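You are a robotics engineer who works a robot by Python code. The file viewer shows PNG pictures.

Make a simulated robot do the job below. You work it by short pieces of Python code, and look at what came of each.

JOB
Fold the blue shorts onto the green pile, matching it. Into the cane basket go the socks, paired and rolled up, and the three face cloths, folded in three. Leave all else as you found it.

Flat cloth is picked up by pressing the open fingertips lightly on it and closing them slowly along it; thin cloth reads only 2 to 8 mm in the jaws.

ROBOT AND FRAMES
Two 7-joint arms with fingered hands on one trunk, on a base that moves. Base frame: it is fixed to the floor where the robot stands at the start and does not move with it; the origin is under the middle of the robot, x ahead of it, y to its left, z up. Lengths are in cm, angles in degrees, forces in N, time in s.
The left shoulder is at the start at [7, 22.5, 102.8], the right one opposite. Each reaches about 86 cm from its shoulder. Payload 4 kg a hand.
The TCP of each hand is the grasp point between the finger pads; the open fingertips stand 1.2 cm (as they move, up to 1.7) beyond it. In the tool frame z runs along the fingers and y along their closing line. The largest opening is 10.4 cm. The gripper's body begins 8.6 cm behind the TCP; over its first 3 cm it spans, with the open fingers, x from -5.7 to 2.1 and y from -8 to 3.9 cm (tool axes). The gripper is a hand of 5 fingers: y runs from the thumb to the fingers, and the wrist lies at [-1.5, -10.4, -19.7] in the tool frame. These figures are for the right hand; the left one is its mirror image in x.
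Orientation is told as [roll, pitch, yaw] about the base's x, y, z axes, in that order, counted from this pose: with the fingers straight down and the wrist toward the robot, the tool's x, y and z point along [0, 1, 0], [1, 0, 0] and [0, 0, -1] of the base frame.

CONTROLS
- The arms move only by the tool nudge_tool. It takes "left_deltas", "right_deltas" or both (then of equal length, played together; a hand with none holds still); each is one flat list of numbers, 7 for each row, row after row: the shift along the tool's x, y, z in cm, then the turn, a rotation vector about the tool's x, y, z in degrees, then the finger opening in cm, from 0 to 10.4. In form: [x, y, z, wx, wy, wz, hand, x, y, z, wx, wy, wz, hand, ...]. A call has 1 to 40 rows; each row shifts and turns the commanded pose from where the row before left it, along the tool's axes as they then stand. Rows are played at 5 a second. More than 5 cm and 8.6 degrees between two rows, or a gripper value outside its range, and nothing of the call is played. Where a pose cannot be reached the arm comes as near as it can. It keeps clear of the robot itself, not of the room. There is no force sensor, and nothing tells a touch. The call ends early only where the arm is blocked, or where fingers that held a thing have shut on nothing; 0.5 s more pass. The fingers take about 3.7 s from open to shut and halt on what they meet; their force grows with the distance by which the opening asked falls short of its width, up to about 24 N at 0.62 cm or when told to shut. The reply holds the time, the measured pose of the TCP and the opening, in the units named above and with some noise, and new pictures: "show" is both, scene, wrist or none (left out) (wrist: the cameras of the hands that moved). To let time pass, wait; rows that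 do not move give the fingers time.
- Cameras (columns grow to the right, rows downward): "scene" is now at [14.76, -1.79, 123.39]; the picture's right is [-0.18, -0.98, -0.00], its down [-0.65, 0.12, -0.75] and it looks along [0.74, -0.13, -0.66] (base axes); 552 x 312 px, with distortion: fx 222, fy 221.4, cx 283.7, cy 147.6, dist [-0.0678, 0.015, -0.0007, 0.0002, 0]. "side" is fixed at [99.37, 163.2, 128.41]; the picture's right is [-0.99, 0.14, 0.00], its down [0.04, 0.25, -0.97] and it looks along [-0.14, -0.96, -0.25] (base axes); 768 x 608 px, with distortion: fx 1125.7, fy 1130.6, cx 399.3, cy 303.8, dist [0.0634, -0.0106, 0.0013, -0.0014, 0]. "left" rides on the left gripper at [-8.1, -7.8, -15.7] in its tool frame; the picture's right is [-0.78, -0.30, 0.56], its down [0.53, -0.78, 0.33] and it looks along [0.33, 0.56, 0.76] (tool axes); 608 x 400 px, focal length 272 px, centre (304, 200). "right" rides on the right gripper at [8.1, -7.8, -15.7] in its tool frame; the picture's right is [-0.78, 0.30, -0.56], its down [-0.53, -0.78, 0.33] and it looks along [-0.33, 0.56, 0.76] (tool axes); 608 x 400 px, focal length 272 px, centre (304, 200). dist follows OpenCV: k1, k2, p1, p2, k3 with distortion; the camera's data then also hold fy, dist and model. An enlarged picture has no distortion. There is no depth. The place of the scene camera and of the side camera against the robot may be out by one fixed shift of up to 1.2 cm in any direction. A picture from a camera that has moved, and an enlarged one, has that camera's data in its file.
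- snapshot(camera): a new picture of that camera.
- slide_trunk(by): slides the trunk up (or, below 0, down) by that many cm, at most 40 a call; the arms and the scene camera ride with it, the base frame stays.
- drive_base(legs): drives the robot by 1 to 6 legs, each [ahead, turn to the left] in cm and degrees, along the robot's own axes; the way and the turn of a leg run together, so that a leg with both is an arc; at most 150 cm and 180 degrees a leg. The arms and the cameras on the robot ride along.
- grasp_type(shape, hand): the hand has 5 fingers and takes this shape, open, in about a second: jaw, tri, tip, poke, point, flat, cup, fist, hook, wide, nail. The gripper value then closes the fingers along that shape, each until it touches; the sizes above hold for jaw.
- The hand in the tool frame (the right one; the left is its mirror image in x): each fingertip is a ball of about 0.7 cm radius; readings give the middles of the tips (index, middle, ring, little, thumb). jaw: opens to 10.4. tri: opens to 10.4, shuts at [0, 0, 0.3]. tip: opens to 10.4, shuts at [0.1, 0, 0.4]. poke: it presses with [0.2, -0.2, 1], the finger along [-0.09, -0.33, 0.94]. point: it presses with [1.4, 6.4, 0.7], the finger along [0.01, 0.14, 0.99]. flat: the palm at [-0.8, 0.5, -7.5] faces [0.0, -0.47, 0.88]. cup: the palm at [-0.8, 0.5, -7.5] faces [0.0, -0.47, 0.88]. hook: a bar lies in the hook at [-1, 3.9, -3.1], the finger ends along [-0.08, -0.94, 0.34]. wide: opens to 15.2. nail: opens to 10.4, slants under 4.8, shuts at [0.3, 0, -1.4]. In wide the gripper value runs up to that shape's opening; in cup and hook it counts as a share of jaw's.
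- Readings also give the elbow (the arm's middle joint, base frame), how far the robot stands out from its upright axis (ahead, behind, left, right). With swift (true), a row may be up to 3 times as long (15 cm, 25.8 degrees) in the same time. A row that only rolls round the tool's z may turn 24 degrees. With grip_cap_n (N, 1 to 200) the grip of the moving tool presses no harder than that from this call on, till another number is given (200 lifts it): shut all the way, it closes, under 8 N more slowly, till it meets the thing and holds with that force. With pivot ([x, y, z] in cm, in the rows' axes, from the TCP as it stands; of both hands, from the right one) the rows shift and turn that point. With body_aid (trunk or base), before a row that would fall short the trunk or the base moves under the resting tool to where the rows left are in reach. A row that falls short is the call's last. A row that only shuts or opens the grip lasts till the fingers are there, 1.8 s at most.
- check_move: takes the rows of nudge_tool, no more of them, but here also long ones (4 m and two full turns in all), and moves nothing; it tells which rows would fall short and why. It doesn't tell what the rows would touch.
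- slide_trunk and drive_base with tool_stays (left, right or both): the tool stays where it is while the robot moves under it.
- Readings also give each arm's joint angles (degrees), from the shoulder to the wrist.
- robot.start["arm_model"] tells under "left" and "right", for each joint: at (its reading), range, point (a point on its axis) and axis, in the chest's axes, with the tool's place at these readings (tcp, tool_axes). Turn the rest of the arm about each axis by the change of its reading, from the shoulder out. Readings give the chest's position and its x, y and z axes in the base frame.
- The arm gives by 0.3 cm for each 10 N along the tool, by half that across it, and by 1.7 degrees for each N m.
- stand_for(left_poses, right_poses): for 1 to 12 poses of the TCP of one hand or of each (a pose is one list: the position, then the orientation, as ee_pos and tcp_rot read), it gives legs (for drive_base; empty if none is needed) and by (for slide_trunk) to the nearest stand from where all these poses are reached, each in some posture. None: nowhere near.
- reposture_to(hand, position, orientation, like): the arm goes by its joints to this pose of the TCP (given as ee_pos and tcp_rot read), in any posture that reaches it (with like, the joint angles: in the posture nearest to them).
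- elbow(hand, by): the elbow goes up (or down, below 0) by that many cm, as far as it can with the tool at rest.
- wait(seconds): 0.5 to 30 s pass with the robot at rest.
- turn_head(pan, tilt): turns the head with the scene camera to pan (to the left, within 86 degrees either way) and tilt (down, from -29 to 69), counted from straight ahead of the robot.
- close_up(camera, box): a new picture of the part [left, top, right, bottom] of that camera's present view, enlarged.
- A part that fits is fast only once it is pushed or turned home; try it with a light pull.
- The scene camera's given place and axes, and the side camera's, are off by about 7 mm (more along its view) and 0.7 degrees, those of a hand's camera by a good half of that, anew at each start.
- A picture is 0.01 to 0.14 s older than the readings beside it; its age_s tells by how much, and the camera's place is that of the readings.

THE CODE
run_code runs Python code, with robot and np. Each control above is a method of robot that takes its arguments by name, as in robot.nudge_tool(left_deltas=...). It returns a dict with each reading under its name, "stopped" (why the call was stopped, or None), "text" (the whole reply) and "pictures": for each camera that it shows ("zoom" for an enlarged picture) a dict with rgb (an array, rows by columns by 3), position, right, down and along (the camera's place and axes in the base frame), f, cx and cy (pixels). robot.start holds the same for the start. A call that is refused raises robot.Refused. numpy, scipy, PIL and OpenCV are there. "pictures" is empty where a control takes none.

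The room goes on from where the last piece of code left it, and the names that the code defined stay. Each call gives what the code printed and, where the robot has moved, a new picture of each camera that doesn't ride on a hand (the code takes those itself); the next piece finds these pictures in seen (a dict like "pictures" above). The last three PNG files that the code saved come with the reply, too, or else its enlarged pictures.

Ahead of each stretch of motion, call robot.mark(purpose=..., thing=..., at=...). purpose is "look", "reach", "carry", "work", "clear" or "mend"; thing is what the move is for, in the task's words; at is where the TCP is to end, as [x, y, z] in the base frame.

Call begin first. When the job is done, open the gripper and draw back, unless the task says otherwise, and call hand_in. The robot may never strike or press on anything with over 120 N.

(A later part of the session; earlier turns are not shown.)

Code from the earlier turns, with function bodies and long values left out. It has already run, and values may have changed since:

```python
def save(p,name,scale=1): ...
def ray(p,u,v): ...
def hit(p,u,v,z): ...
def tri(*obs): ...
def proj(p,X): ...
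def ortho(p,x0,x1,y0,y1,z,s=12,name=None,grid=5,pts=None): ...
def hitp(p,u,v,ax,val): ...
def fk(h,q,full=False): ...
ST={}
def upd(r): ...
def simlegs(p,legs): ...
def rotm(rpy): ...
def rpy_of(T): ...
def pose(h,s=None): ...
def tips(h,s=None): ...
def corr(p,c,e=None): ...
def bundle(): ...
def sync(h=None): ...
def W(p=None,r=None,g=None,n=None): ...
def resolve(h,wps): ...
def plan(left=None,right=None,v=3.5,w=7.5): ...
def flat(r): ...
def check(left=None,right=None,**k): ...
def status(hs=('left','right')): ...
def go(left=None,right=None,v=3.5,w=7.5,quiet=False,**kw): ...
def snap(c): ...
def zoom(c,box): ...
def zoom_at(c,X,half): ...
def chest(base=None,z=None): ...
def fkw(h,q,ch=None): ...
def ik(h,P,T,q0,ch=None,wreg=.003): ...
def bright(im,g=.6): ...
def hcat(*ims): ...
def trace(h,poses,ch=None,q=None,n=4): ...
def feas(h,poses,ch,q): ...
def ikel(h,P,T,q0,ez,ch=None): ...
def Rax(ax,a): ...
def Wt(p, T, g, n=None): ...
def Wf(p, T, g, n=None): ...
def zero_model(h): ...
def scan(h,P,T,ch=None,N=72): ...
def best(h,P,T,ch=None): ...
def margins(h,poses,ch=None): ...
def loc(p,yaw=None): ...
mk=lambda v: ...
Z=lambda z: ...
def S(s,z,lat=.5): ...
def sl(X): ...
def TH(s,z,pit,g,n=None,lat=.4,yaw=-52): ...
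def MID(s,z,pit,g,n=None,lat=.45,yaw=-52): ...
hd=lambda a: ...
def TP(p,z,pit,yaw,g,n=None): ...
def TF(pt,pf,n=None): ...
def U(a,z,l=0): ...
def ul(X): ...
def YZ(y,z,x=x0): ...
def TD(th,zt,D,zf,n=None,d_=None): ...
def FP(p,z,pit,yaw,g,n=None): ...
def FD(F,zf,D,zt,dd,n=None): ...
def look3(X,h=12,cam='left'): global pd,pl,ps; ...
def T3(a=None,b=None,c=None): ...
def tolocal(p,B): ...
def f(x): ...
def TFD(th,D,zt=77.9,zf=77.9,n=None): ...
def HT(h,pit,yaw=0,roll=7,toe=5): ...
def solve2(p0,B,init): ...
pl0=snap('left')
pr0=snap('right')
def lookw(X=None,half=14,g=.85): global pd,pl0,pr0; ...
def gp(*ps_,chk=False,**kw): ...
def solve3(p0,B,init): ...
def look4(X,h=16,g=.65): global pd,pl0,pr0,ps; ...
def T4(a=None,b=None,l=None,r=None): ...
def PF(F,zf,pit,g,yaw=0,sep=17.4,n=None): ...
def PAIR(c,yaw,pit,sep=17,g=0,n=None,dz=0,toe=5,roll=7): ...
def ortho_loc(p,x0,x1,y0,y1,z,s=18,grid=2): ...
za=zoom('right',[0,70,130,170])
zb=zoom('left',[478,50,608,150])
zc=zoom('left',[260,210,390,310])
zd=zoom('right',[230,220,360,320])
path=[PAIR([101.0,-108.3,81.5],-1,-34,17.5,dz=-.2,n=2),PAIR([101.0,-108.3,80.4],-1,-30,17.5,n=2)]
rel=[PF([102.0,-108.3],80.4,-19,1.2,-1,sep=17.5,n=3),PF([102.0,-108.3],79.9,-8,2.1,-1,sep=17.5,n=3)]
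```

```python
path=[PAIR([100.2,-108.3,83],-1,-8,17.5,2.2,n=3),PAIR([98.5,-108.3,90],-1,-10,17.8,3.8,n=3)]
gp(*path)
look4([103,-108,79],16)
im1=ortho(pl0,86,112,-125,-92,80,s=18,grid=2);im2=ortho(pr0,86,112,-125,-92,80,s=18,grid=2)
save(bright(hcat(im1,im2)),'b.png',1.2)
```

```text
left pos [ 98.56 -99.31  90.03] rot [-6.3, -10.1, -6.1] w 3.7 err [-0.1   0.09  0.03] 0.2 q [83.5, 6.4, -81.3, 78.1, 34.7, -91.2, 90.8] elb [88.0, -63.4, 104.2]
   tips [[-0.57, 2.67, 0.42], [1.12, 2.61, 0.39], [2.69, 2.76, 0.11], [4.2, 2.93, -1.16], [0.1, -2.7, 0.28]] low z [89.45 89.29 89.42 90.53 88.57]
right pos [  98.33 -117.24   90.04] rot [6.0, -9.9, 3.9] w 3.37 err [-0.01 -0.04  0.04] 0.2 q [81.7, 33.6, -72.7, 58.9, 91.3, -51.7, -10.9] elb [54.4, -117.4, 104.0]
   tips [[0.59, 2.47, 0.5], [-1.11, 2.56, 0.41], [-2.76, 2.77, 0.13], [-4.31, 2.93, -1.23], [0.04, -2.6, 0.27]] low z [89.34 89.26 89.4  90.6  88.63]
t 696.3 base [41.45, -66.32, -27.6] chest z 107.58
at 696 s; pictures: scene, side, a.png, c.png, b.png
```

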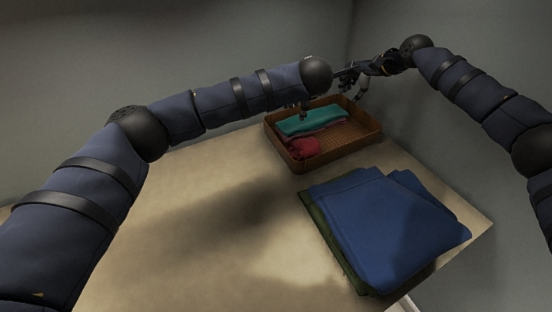

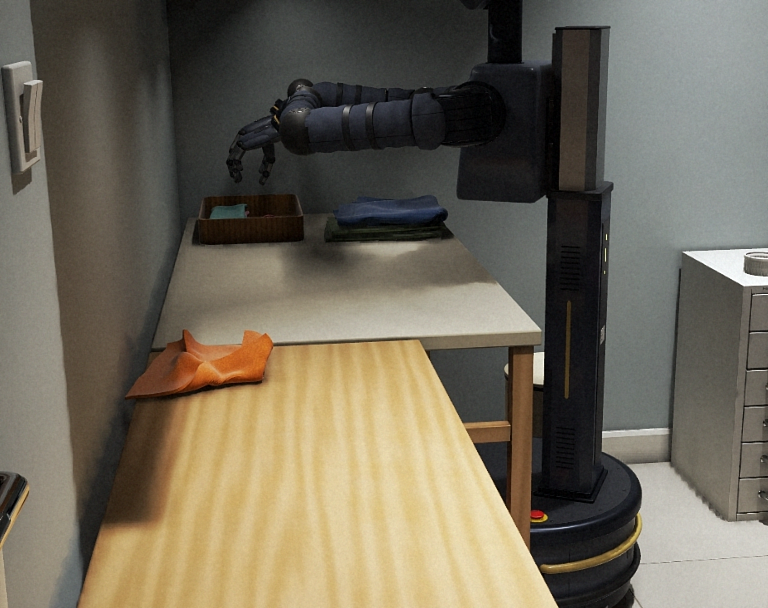

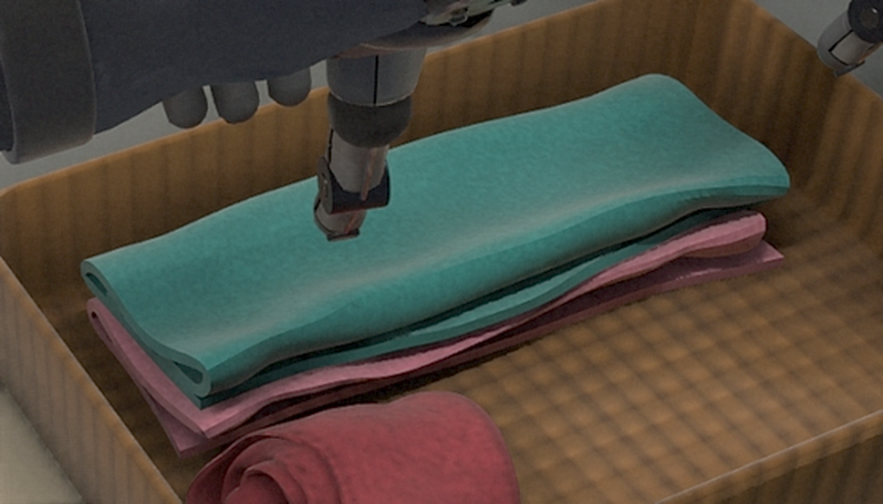

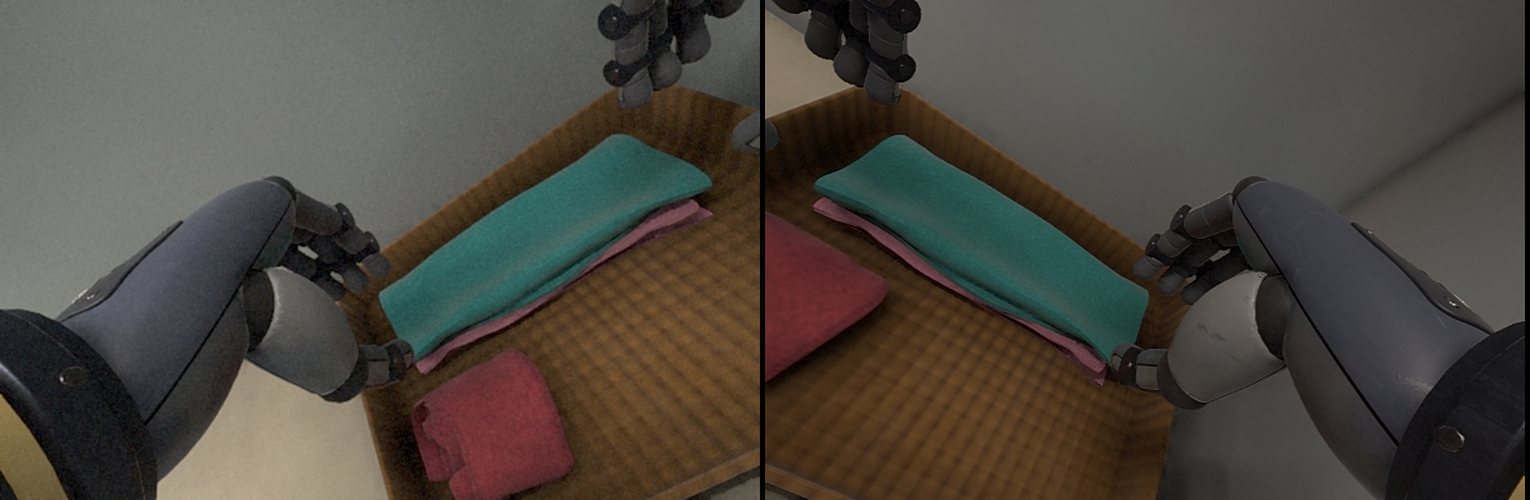

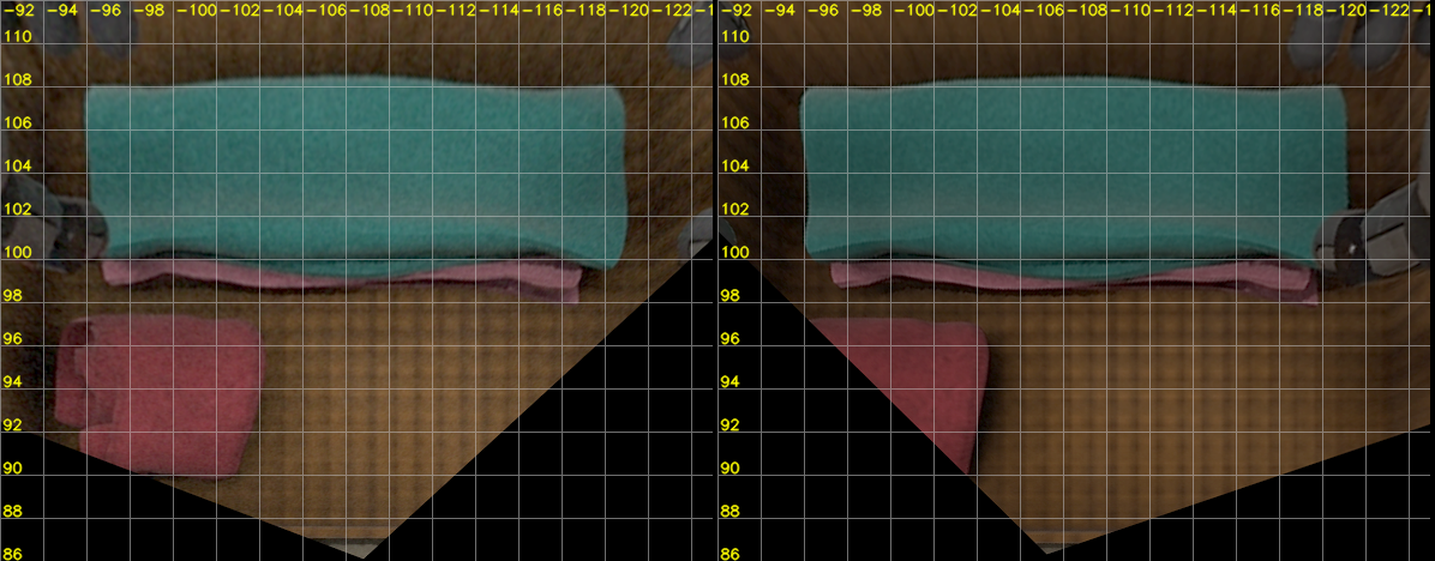

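```python
robot.mark(purpose='reach',thing='orange face cloth',at=[82,-1,93])
c=loc([60,4,93]);hd0=ST['robot x, y, heading'][2]
path=[PAIR([96.5,-100,92],-15,-12,19,4.0),PAIR(c,hd0-10,-15,20,4.2)]
gp(*path,v=4,w=8,quiet=True)
p0=np.array(ST['robot x, y, heading']);legs=solve3(p0,(41.5,-47.5,36),[-17,64,17]);print(legs)
r=upd(robot.drive_base(legs=legs));print(r['stopped']);sync();status(['left','right'])
look4([104,1,78],15,.8)
```

```text
[[-17.0, 0], [0, 63.6], [18.6, 0]]
None
left pos [86.31 -3.59 93.  ] rot [-5.7, -15.0, 17.3] w 4.12 err [0. 0. 0.] 0.0 q [81.6, 49.1, -77.0, 107.6, 52.4, -57.1, 51.9] elb [42.2, 6.5, 104.9]
   tips [[-0.67, 2.83, 0.39], [1.22, 2.81, 0.37], [2.76, 2.85, 0.15], [4.17, 2.99, -1.24], [0.08, -2.84, 0.27]] low z [92.72 92.55 92.63 93.87 91.3 ]
right pos [ 94.04 -22.04  93.08] rot [5.5, -15.0, 27.7] w 4.06 err [0. 0. 0.] 0.0 q [85.4, 31.3, -82.3, 112.6, 37.1, -86.2, 85.6] elb [92.6, -61.1, 105.8]
   tips [[0.56, 2.86, 0.39], [-1.13, 2.8, 0.38], [-2.78, 2.82, 0.09], [-4.2, 3.08, -1.19], [0.06, -2.78, 0.25]] low z [92.8  92.63 92.77 93.93 91.43]
t 704.6 base [41.97, -48.65, 32.6] chest z 107.84
at 705 s; pictures: scene, side, a.png, b.png, c.png
```

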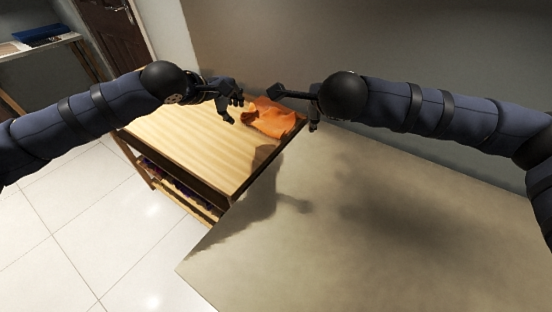

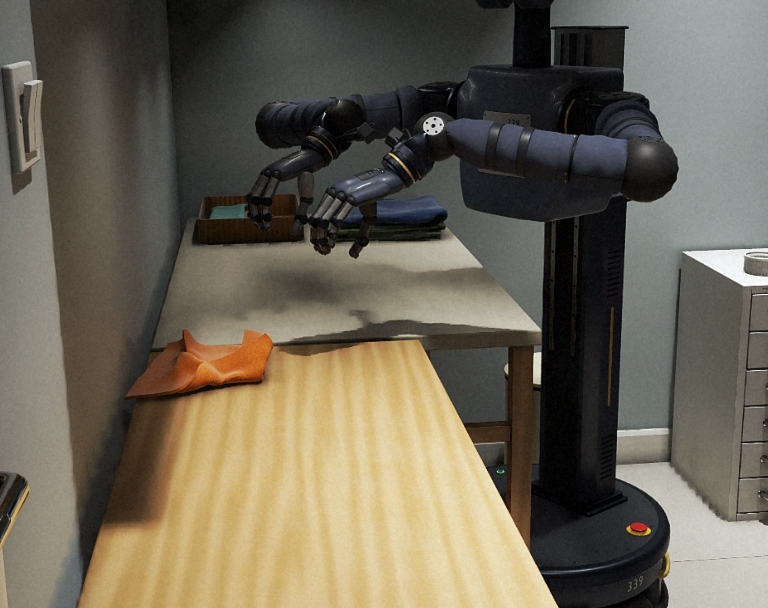

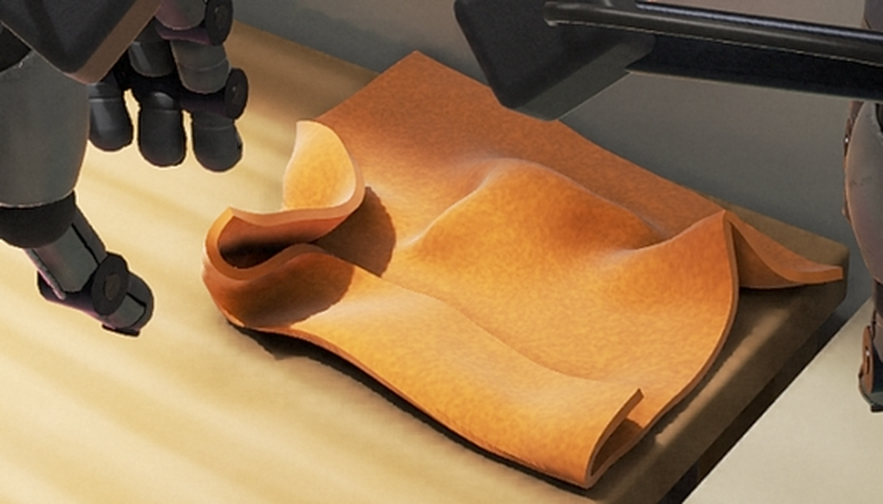

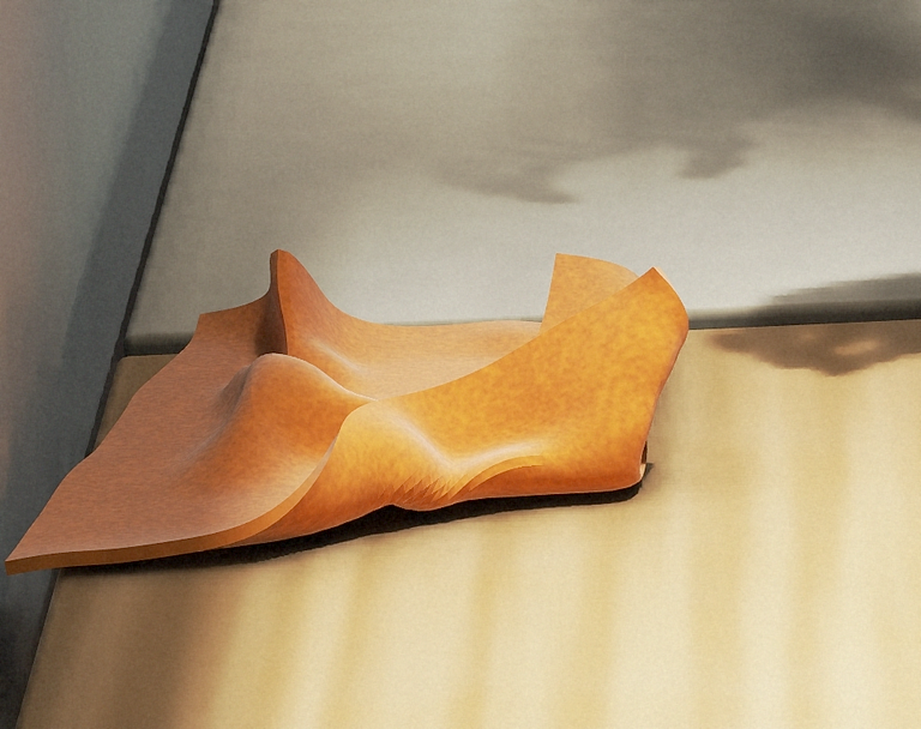

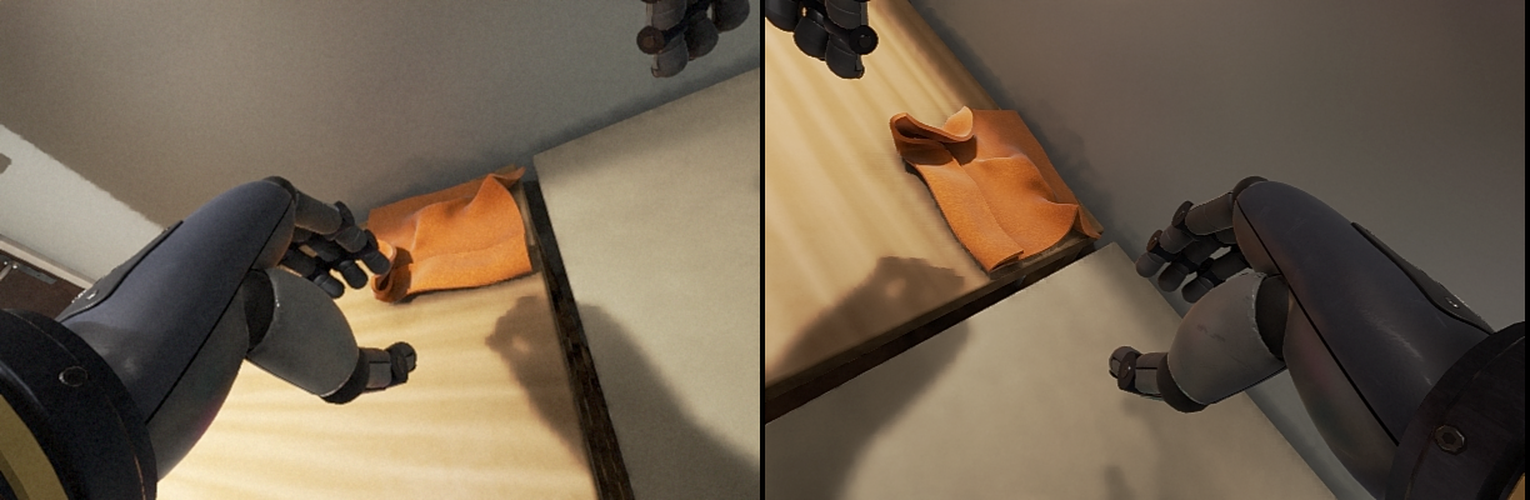

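```python
print('P1',T4(a=(231,208),b=(655,266),r=(905,113)))
print('P2',T4(a=(207,243),b=(688,322),r=(891,124)))
print('P3',T4(a=(237,277),r=(903,143)))
print('P4',T4(a=(303,244),r=(935,141)))
print('P5',T4(a=(362,190),b=(372,400),r=(972,133)))
print('P6',T4(a=(641,389),b=(556,254),r=(1024,251),l=(527,238)))
print('P7',T4(a=(588,485),r=(989,268),l=(531,272)))
za=zoom_at('scene',[100,7,79],6);zb=zoom_at('right',[100,7,79],6);zc=zoom_at('right',[100,-6,78],6);zd=zoom_at('left',[100,0,78],10)
save(bright(za['rgb'],.7),'a.png',1.6);save(hcat(bright(zb['rgb'],.7),bright(zc['rgb'],.7)),'b.png',1.2);save(bright(zd['rgb'],.7),'c.png',1.5)
```

```text
P1 (array([97.69,  5.63, 82.39]), [0.02, 0.04, 0.04])
P2 (array([96.88,  6.31, 80.8 ]), [0.21, 0.12, 0.16])
P3 (array([98.12,  6.26, 78.48]), [0.22, 0.22])
P4 (array([100.69,   5.27,  79.02]), [0.02, 0.02])
P5 (array([106.1 ,   6.56,  78.33]), [0.55, 0.66, 0.21])
P6 (array([100.79,  -9.82,  78.51]), [0.11, 0.13, 0.35, 0.15])
P7 (array([98.27, -9.08, 75.81]), [0.12, 0.12, 0.23])
at 705 s; pictures: a.png, b.png, c.png
```

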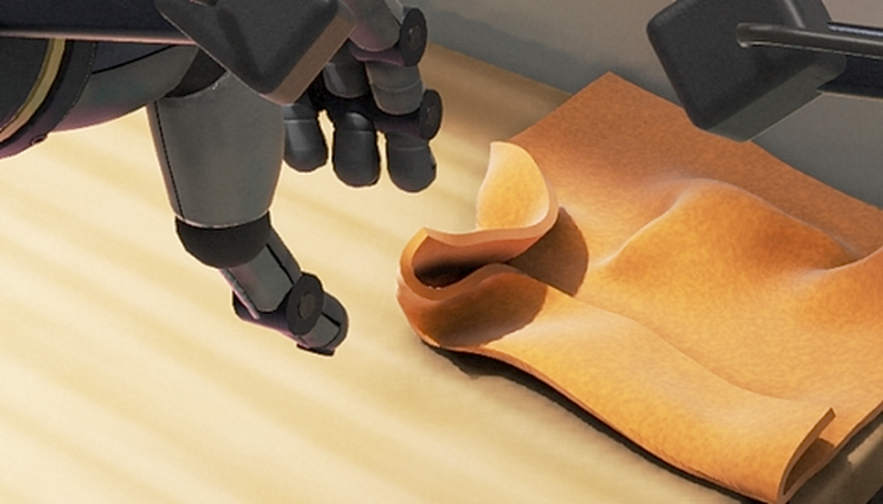

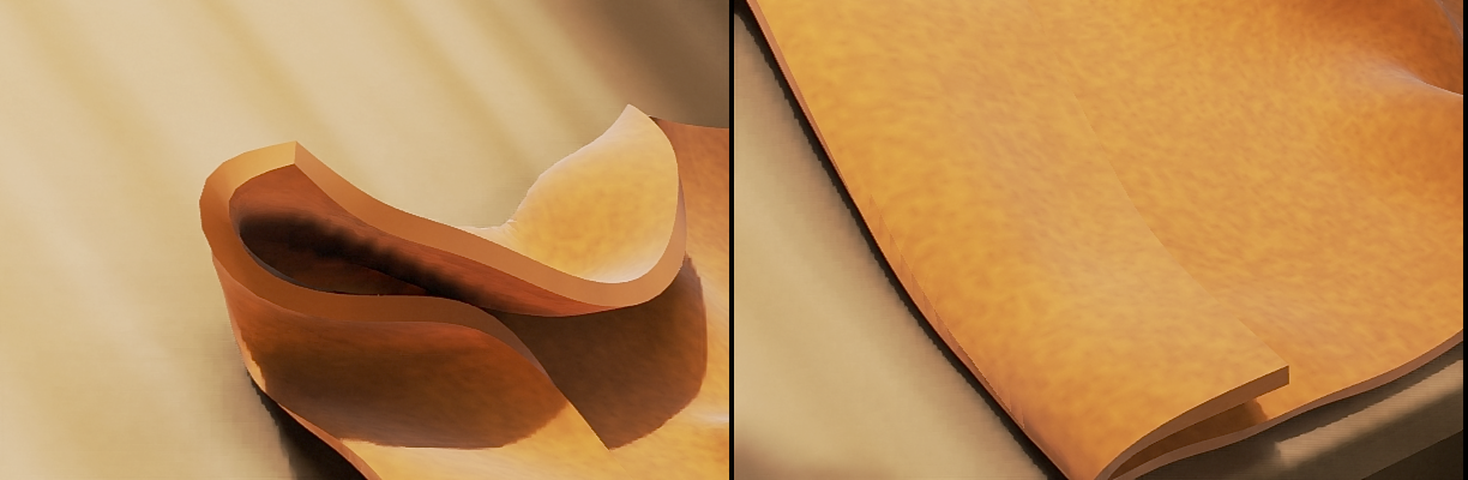

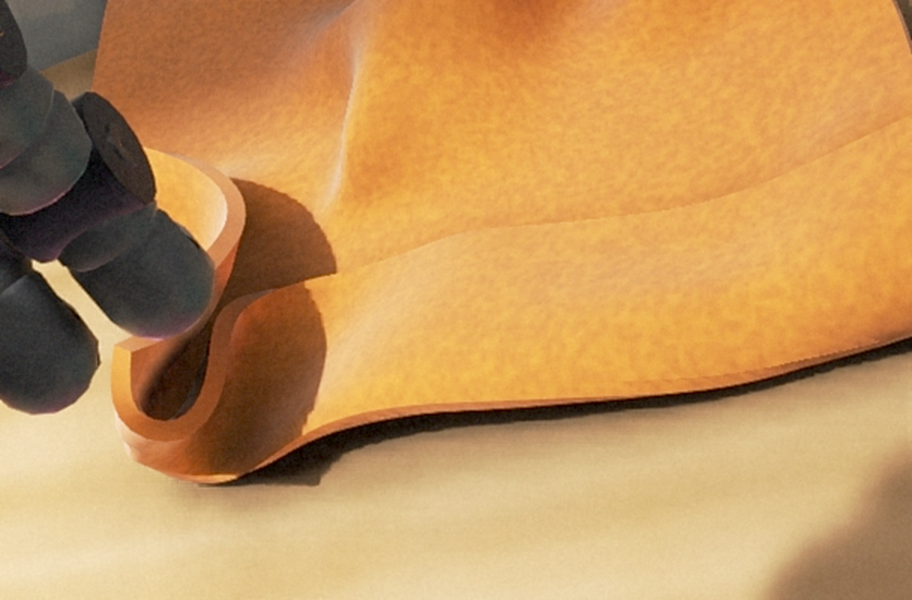

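```python
robot.mark(purpose='reach',thing='orange face cloth',at=[99.5,-8,77.8])
TR=rotm([0,-2,13]);TL=HT('left',-15,5)
Rw=[W([99.4,-8.2,83.5],TR,4.4)];Lw=[W([88,12,88],TL,3.5)]
trace('right',[(Rw[0]['p'],TR),([99.4,-8.2,77.7],TR)]);trace('left',[(Lw[0]['p'],TL)])
for h,w_,s in(('left',Lw[0],-1),('right',Rw[0],1)): print(h,(np.array(w_['p'])+w_['r']@[s*8.1,-7.8,-15.7]).round(1))
check(left=Lw+[W()],right=Rw+[W([99.4,-8.2,77.7])])
go(left=Lw,right=Rw,v=3.5,w=7)
look4([100,-2,79],12,.8)
```

```text
right [99.4, -8.2, 83.5] q [ 82.  -3. -84.  51.  42. -79.  77.] err 0.0 elb [ 85. -43. 103.] wr [ 89. -12. 103.]
right [99.4, -8.2, 77.7] q [ 77.  -5. -87.  47.  39. -74.  79.] err 0.0 elb [ 84. -43. 101.] wr [ 89. -12.  97.]
left [88, 12, 88] q [ 74.  46. -67.  66.  97. -47. -22.] err 0.0 elb [ 44.   6. 102.] wr [ 73.  15. 104.]
left [ 76.2   5.5 101.9]
right [89.4 -2.2 98.9]
8 rows: every row is in reach
left fingertips at the last pose, as now bent (base frame): [[90.8, 11.4, 88.4], [90.8, 13.2, 88.2], [90.9, 14.8, 88.3], [90.7, 16.3, 89.5], [85.2, 12.0, 86.9]]
right fingertips at the last pose, as now bent (base frame): [[102.1, -6.9, 77.4], [102.4, -8.6, 77.4], [102.8, -10.2, 77.7], [103.3, -11.6, 79.0], [96.7, -8.8, 77.3]]
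left pos [87.97 11.98 87.92] rot [-5.7, -15.0, -0.2] w 3.46 err [-0.03 -0.02 -0.08] 0.1 q [75.3, 46.4, -70.5, 66.6, 99.8, -45.7, -22.0] elb [43.3, 5.9, 102.4]
   tips [[-0.6, 2.43, 0.45], [1.08, 2.4, 0.39], [2.63, 2.56, 0.07], [4.17, 2.8, -1.21], [0.02, -2.52, 0.38]] low z [87.47 87.36 87.56 88.71 86.2 ]
right pos [99.46 -8.23 83.46] rot [-0.1, -2.1, 13.0] w 4.32 err [ 0.06 -0.03 -0.04] 0.1 q [81.8, -3.4, -84.3, 51.0, 41.8, -79.5, 77.3] elb [85.1, -43.0, 103.4]
   tips [[0.61, 2.91, 0.46], [-1.09, 2.95, 0.39], [-2.77, 2.98, 0.09], [-4.2, 3.16, -1.2], [-0.01, -3.06, 0.3]] low z [82.41 82.48 82.78 84.08 82.35]
t 706.5 base [41.97, -48.65, 32.6] chest z 107.85
at 707 s; pictures: scene, side, a.png, b.png, c.png
```

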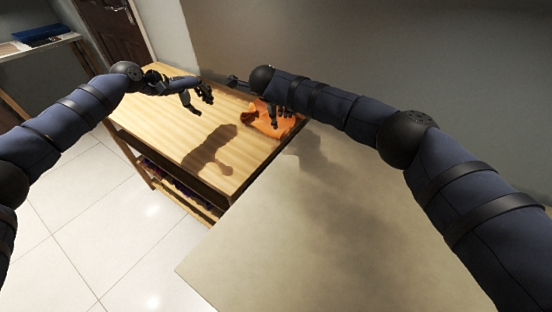

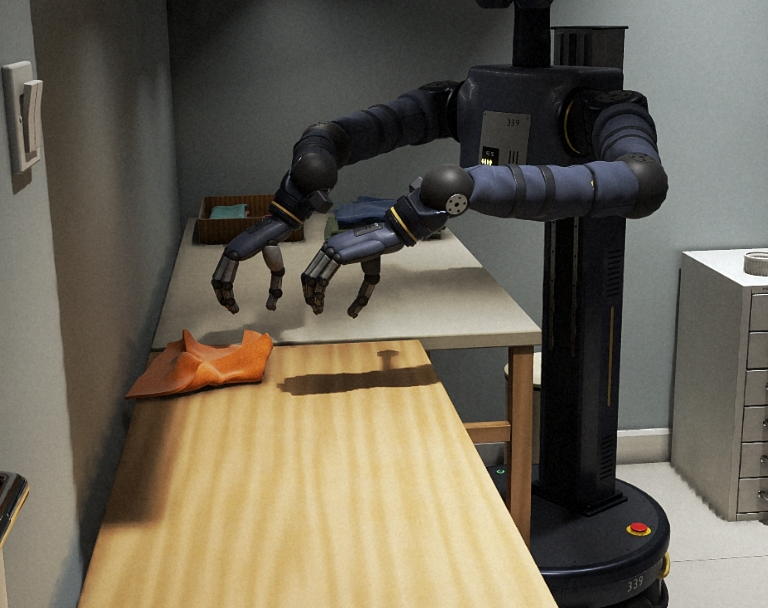

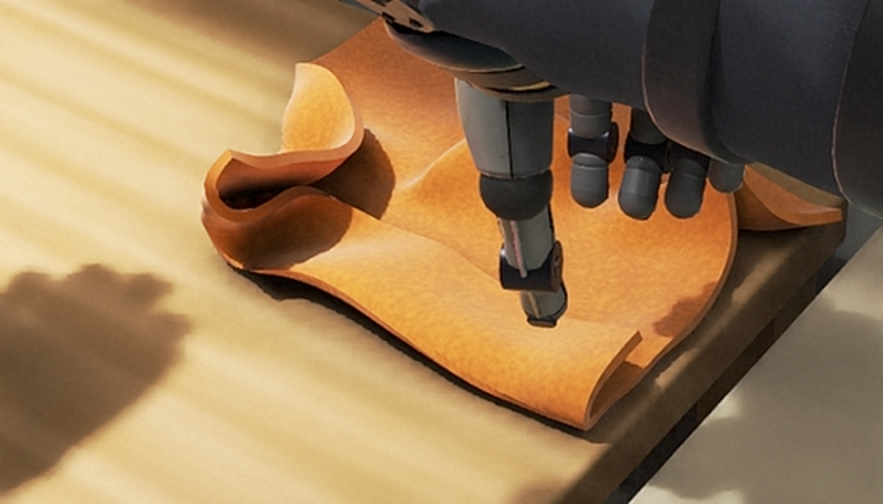

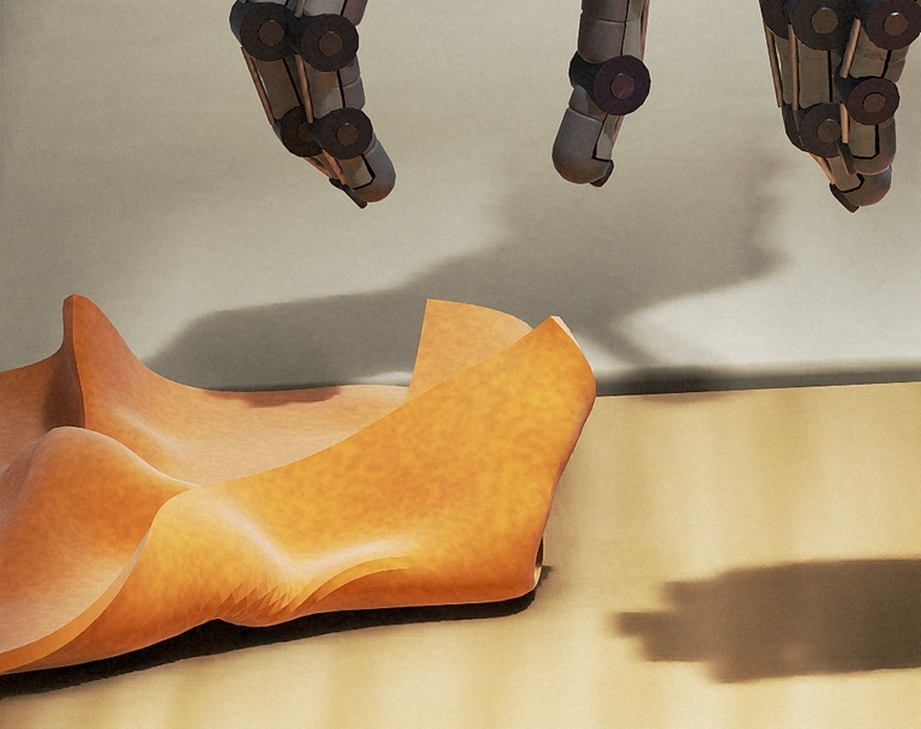

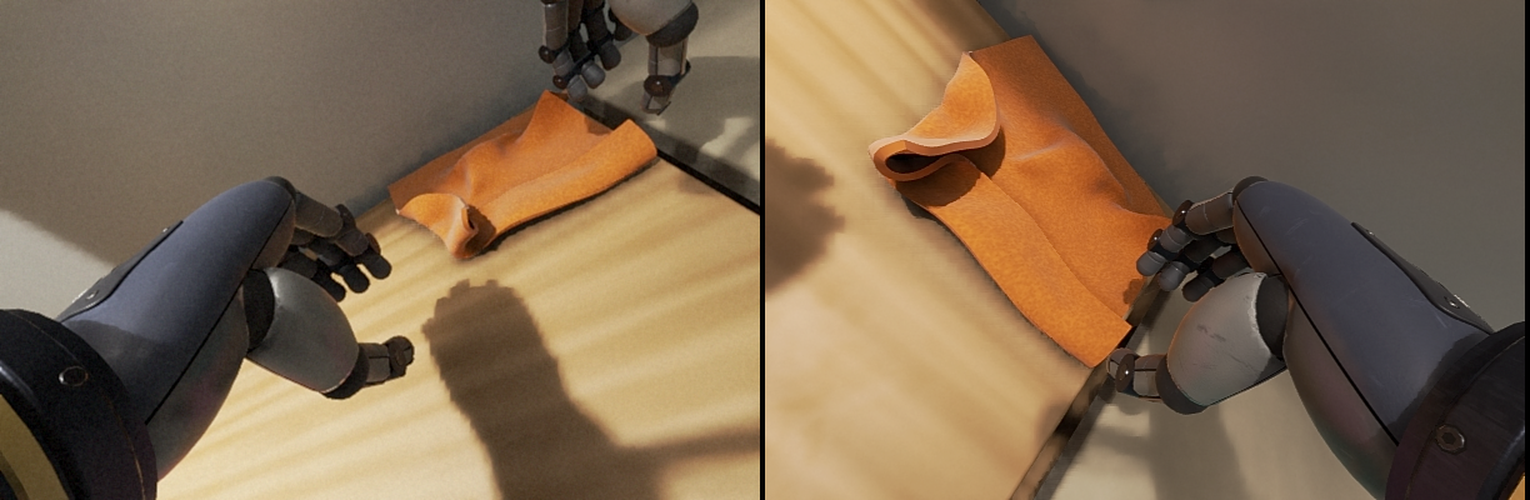

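```python
print('P6',T4(a=(640,331),b=(428,298),r=(1131,325),l=(631,120)),T4(r=(1131,325),l=(631,120)))
print('P7',T4(r=(1092,368),l=(657,157)))
im1=ortho(pr0,94,108,-13,10,77.3,s=28,grid=2);im2=ortho(pl0,94,108,-13,10,77.3,s=28,grid=2)
save(bright(hcat(im1,im2),.8),'a.png',1.15)
```

```text
P6 (array([100.89,  -9.73,  78.64]), [0.09, 0.04, 0.05, 0.12]) (array([101.23,  -9.92,  78.3 ]), [0.0, 0.0])
P7 (array([98.05, -9.81, 76.16]), [0.16, 0.16])
at 707 s; pictures: a.png
```

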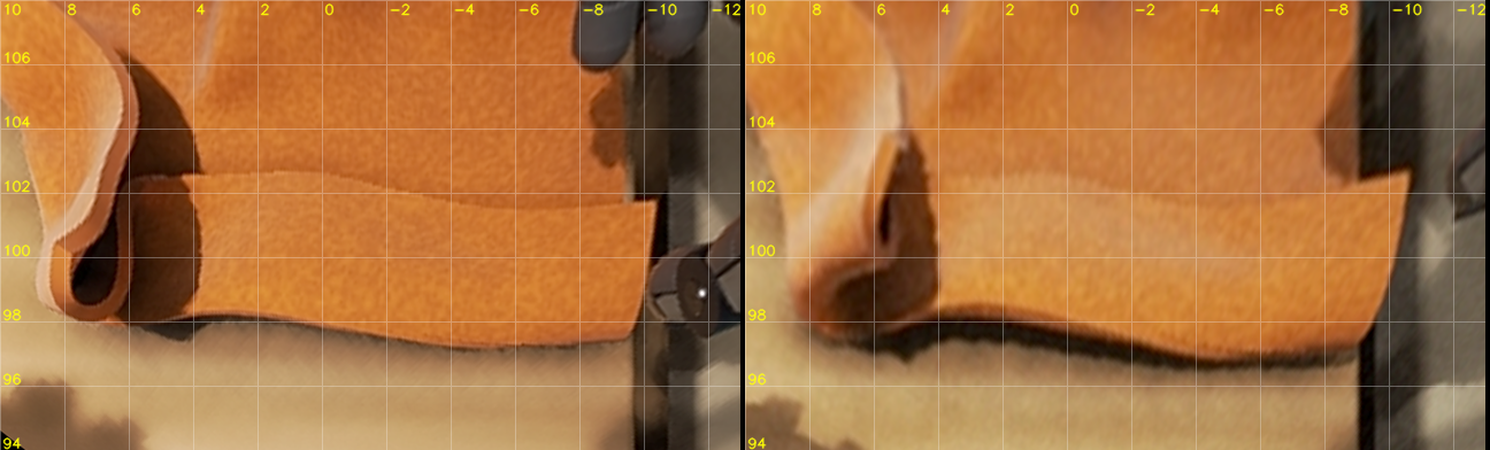

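```python
a=np.radians(13);dd=np.array([np.cos(a),np.sin(a)])
Rw=[TFD([96.7,-8.0],6.2,79.5,79.7,2),TFD([96.7,-8.0],6.2,77.15,77.15,2),TFD([96.8,-8.0],4.2,77.3,77.3,5),TFD([97.1,-7.95],2.6,78.2,78.25,4),TFD([97.3,-7.9],1.47,78.7,78.75,3),W(g=0,n=2)]
check(right=Rw)
go(right=Rw,grip_cap_n=12)
look4([100,-2,79],12,.8)
```

```text
18 rows: every row is in reach
right fingertips at the last pose, as now bent (base frame): [[100.8, -6.4, 78.8], [101.1, -8.1, 78.8], [101.5, -9.7, 79.1], [102.0, -11.1, 80.4], [95.1, -8.3, 78.7]]
right pos [97.99 -7.64 79.06] rot [-0.2, -1.8, 12.9] w 1.39 err [-0.01  0.1  -0.01] 0.3 q [78.1, -5.4, -86.6, 49.1, 39.7, -76.8, 80.2] elb [84.0, -42.3, 101.2]
   tips [[0.55, 1.32, 0.32], [-1.06, 1.32, 0.28], [-2.83, 0.89, 0.1], [-4.29, 1.11, -1.26], [0.17, -0.59, 0.0]] low z [78.08 78.13 78.3  79.67 78.34]
t 710.6 base [41.97, -48.65, 32.6] chest z 107.88
at 711 s; pictures: scene, side, a.png, b.png, c.png
```

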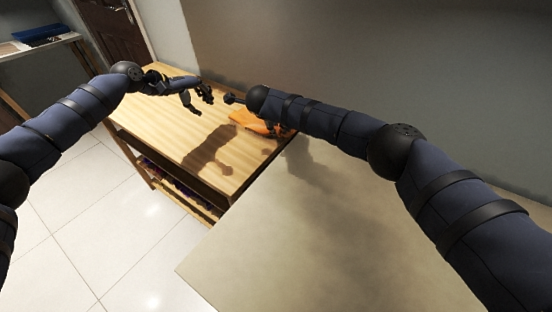

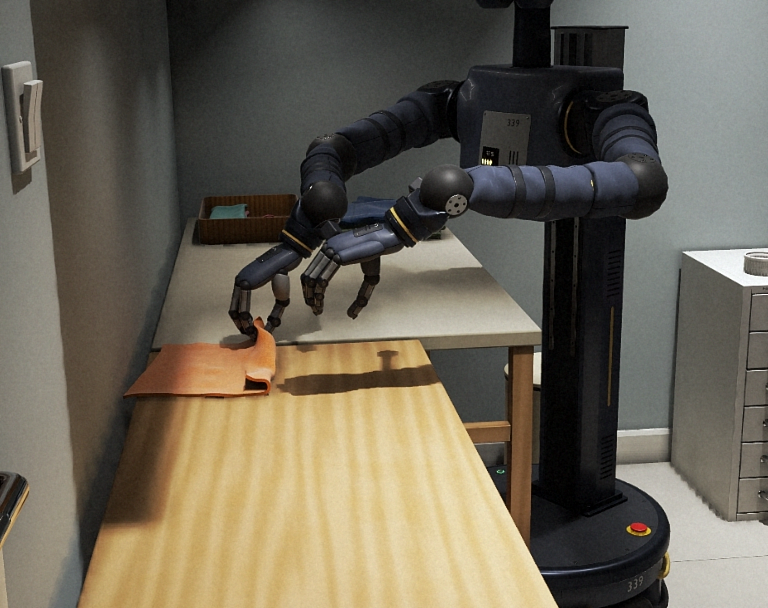

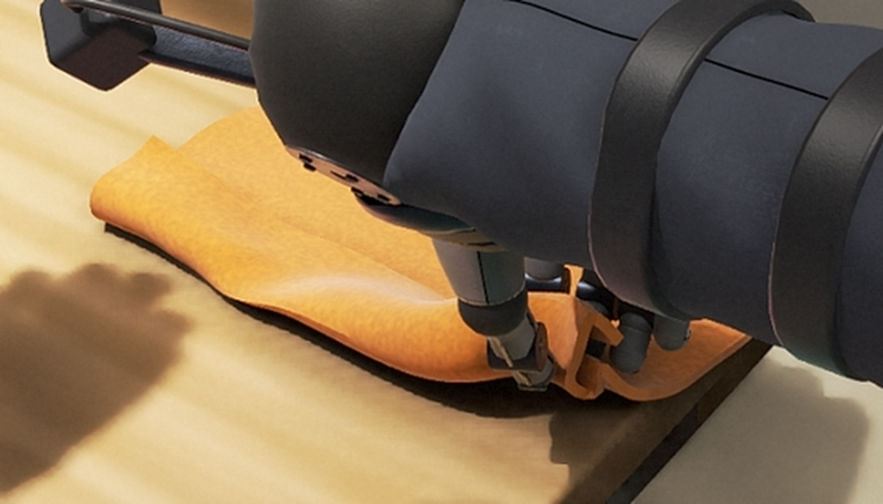

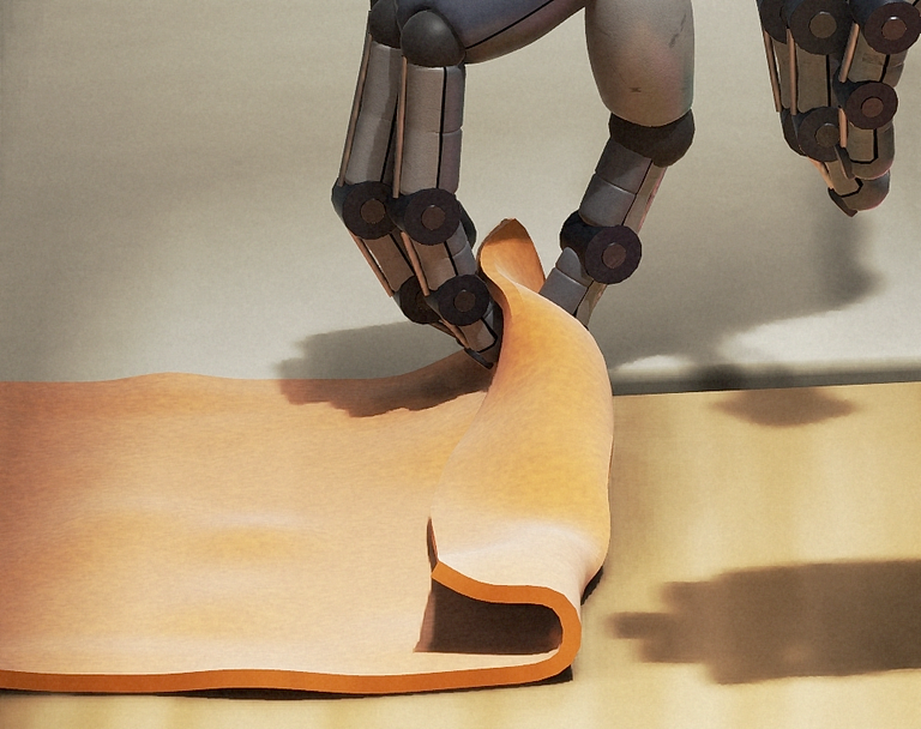

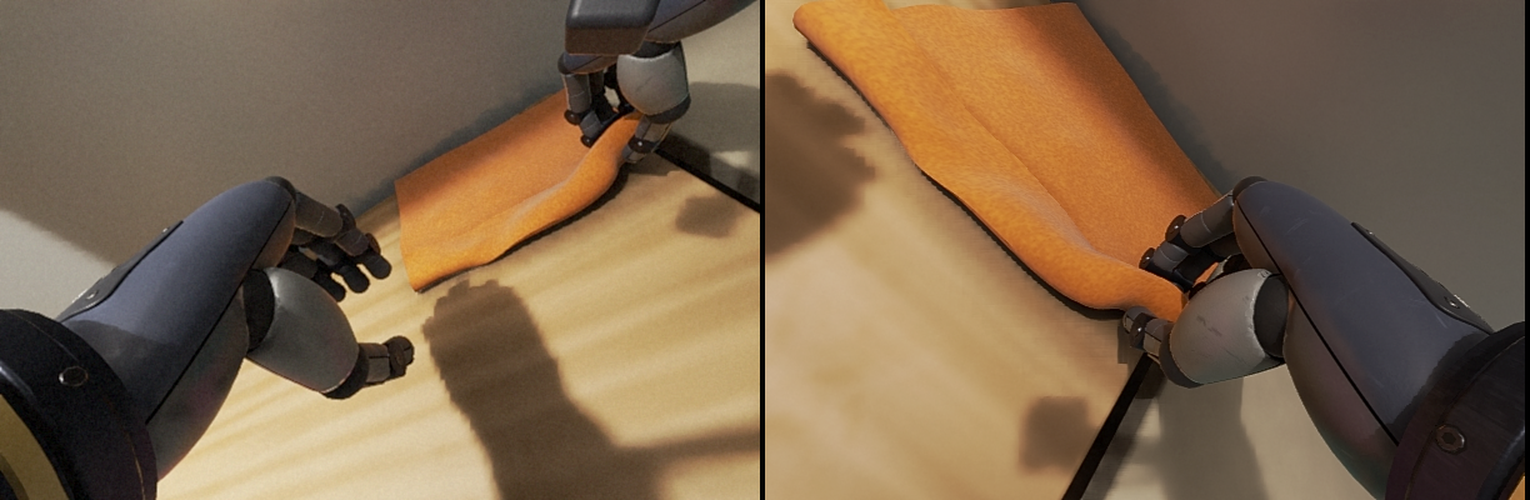

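```python
print('corner',T4(a=(153,136),b=(437,563)),T4(a=(153,136),b=(437,563),r=(886,3)))
print('fold',T4(a=(92,200),b=(580,615),r=(795,17)))
print('far-left',T4(l=(396,181),r=(1075,2)))
im1=ortho(pr0,94,118,-12,15,78,s=24,grid=2);im2=ortho(pl0,94,118,-12,15,78,s=24,grid=2)
save(bright(hcat(im1,im2),.9),'a.png',1.1)
```

```text
corner (array([100.7 ,  12.87,  78.49]), [0.07, 0.07]) (array([100.76,  12.58,  78.45]), [0.3, 0.01, 0.3])
fold (array([97.47, 13.43, 77.24]), [0.08, 0.01, 0.08])
far-left (array([116.51,  11.1 ,  76.8 ]), [0.15, 0.15])
at 711 s; pictures: a.png
```

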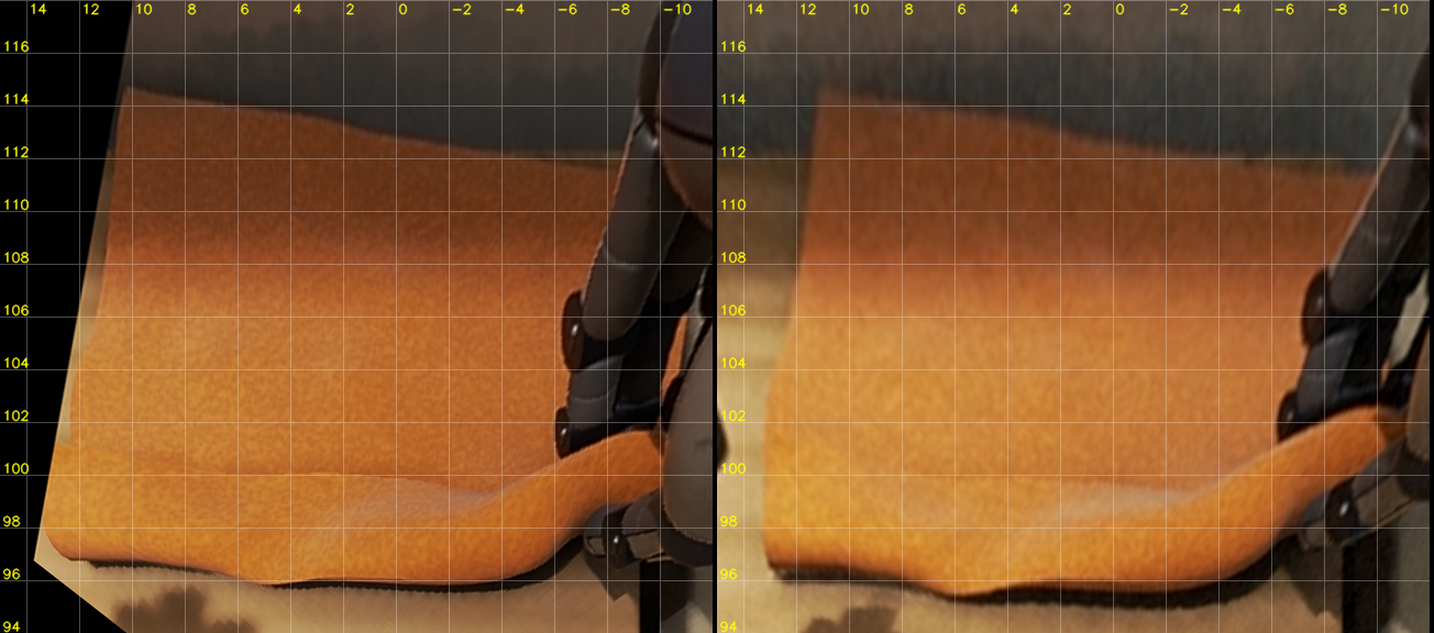

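```python
a=np.radians(15);dd=np.array([np.cos(a),np.sin(a)])
robot.mark(purpose='reach',thing='orange face cloth',at=[97.5,10.5,79.3])
Lw=[TFD([96.1,9.9],6.1,80.3,81.3,4),TFD([96.1,9.9],6.1,76.8,77.45,3),TFD([96.2,9.95],4.3,77.1,77.7,4),TFD([96.6,10.1],2.6,78.3,78.7,4),TFD([96.8,10.2],1.47,78.9,79.1,3),W(g=0,n=2)]
r=check(left=Lw)
trace('left',[(np.round(w_['p'],1),w_['r']) for w_ in Lw[:-1]])
if 'short' not in r['text']:
    go(left=Lw,grip_cap_n=12)
    look4([99,2,79],14,.8)
```

```text
20 rows: every row is in reach
left fingertips at the last pose, as now bent (base frame): [[99.9, 10.4, 79.2], [99.5, 12.1, 79.2], [99.2, 13.7, 79.6], [98.8, 15.1, 80.9], [95.0, 9.8, 78.7]]
left [99.  10.7 81.1] q [ 79.  22. -82.  41.  78. -38.   3.] err 0.0 elb [ 56.  -0. 102.] wr [86.  9. 99.]
left [99.  10.7 77.5] q [ 77.  17. -80.  31.  82. -39.  -5.] err 0.0 elb [ 58.  -3. 101.] wr [87.  9. 96.]
left [98.2 10.5 77.7] q [ 76.  21. -82.  40.  78. -37.   2.] err 0.0 elb [ 56.  -1. 101.] wr [85.  9. 96.]
left [97.8 10.4 78.8] q [ 77.  24. -83.  45.  76. -37.   5.] err 0.0 elb [ 55.   0. 101.] wr [85.  8. 97.]
left [97.5 10.4 79.3] q [ 77.  24. -83.  45.  77. -39.   5.] err 0.0 elb [ 55.   0. 101.] wr [85.  8. 97.]
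left pos [97.48 10.37 79.29] rot [-0.3, -7.7, 15.0] w 1.12 err [ 0.02 -0.01 -0.06] 0.3 q [77.2, 24.3, -82.3, 45.2, 76.9, -38.8, 5.0] elb [54.8, 0.4, 101.3]
   tips [[-0.65, 1.04, 0.35], [1.14, 0.97, 0.29], [2.74, 0.74, 0.01], [4.22, 1.1, -1.29], [-0.17, -0.52, -0.08]] low z [78.39 78.43 78.67 79.99 78.6 ]
t 714.7 base [41.97, -48.65, 32.6] chest z 107.91
at 715 s; pictures: scene, side, a.png, b.png, c.png
```

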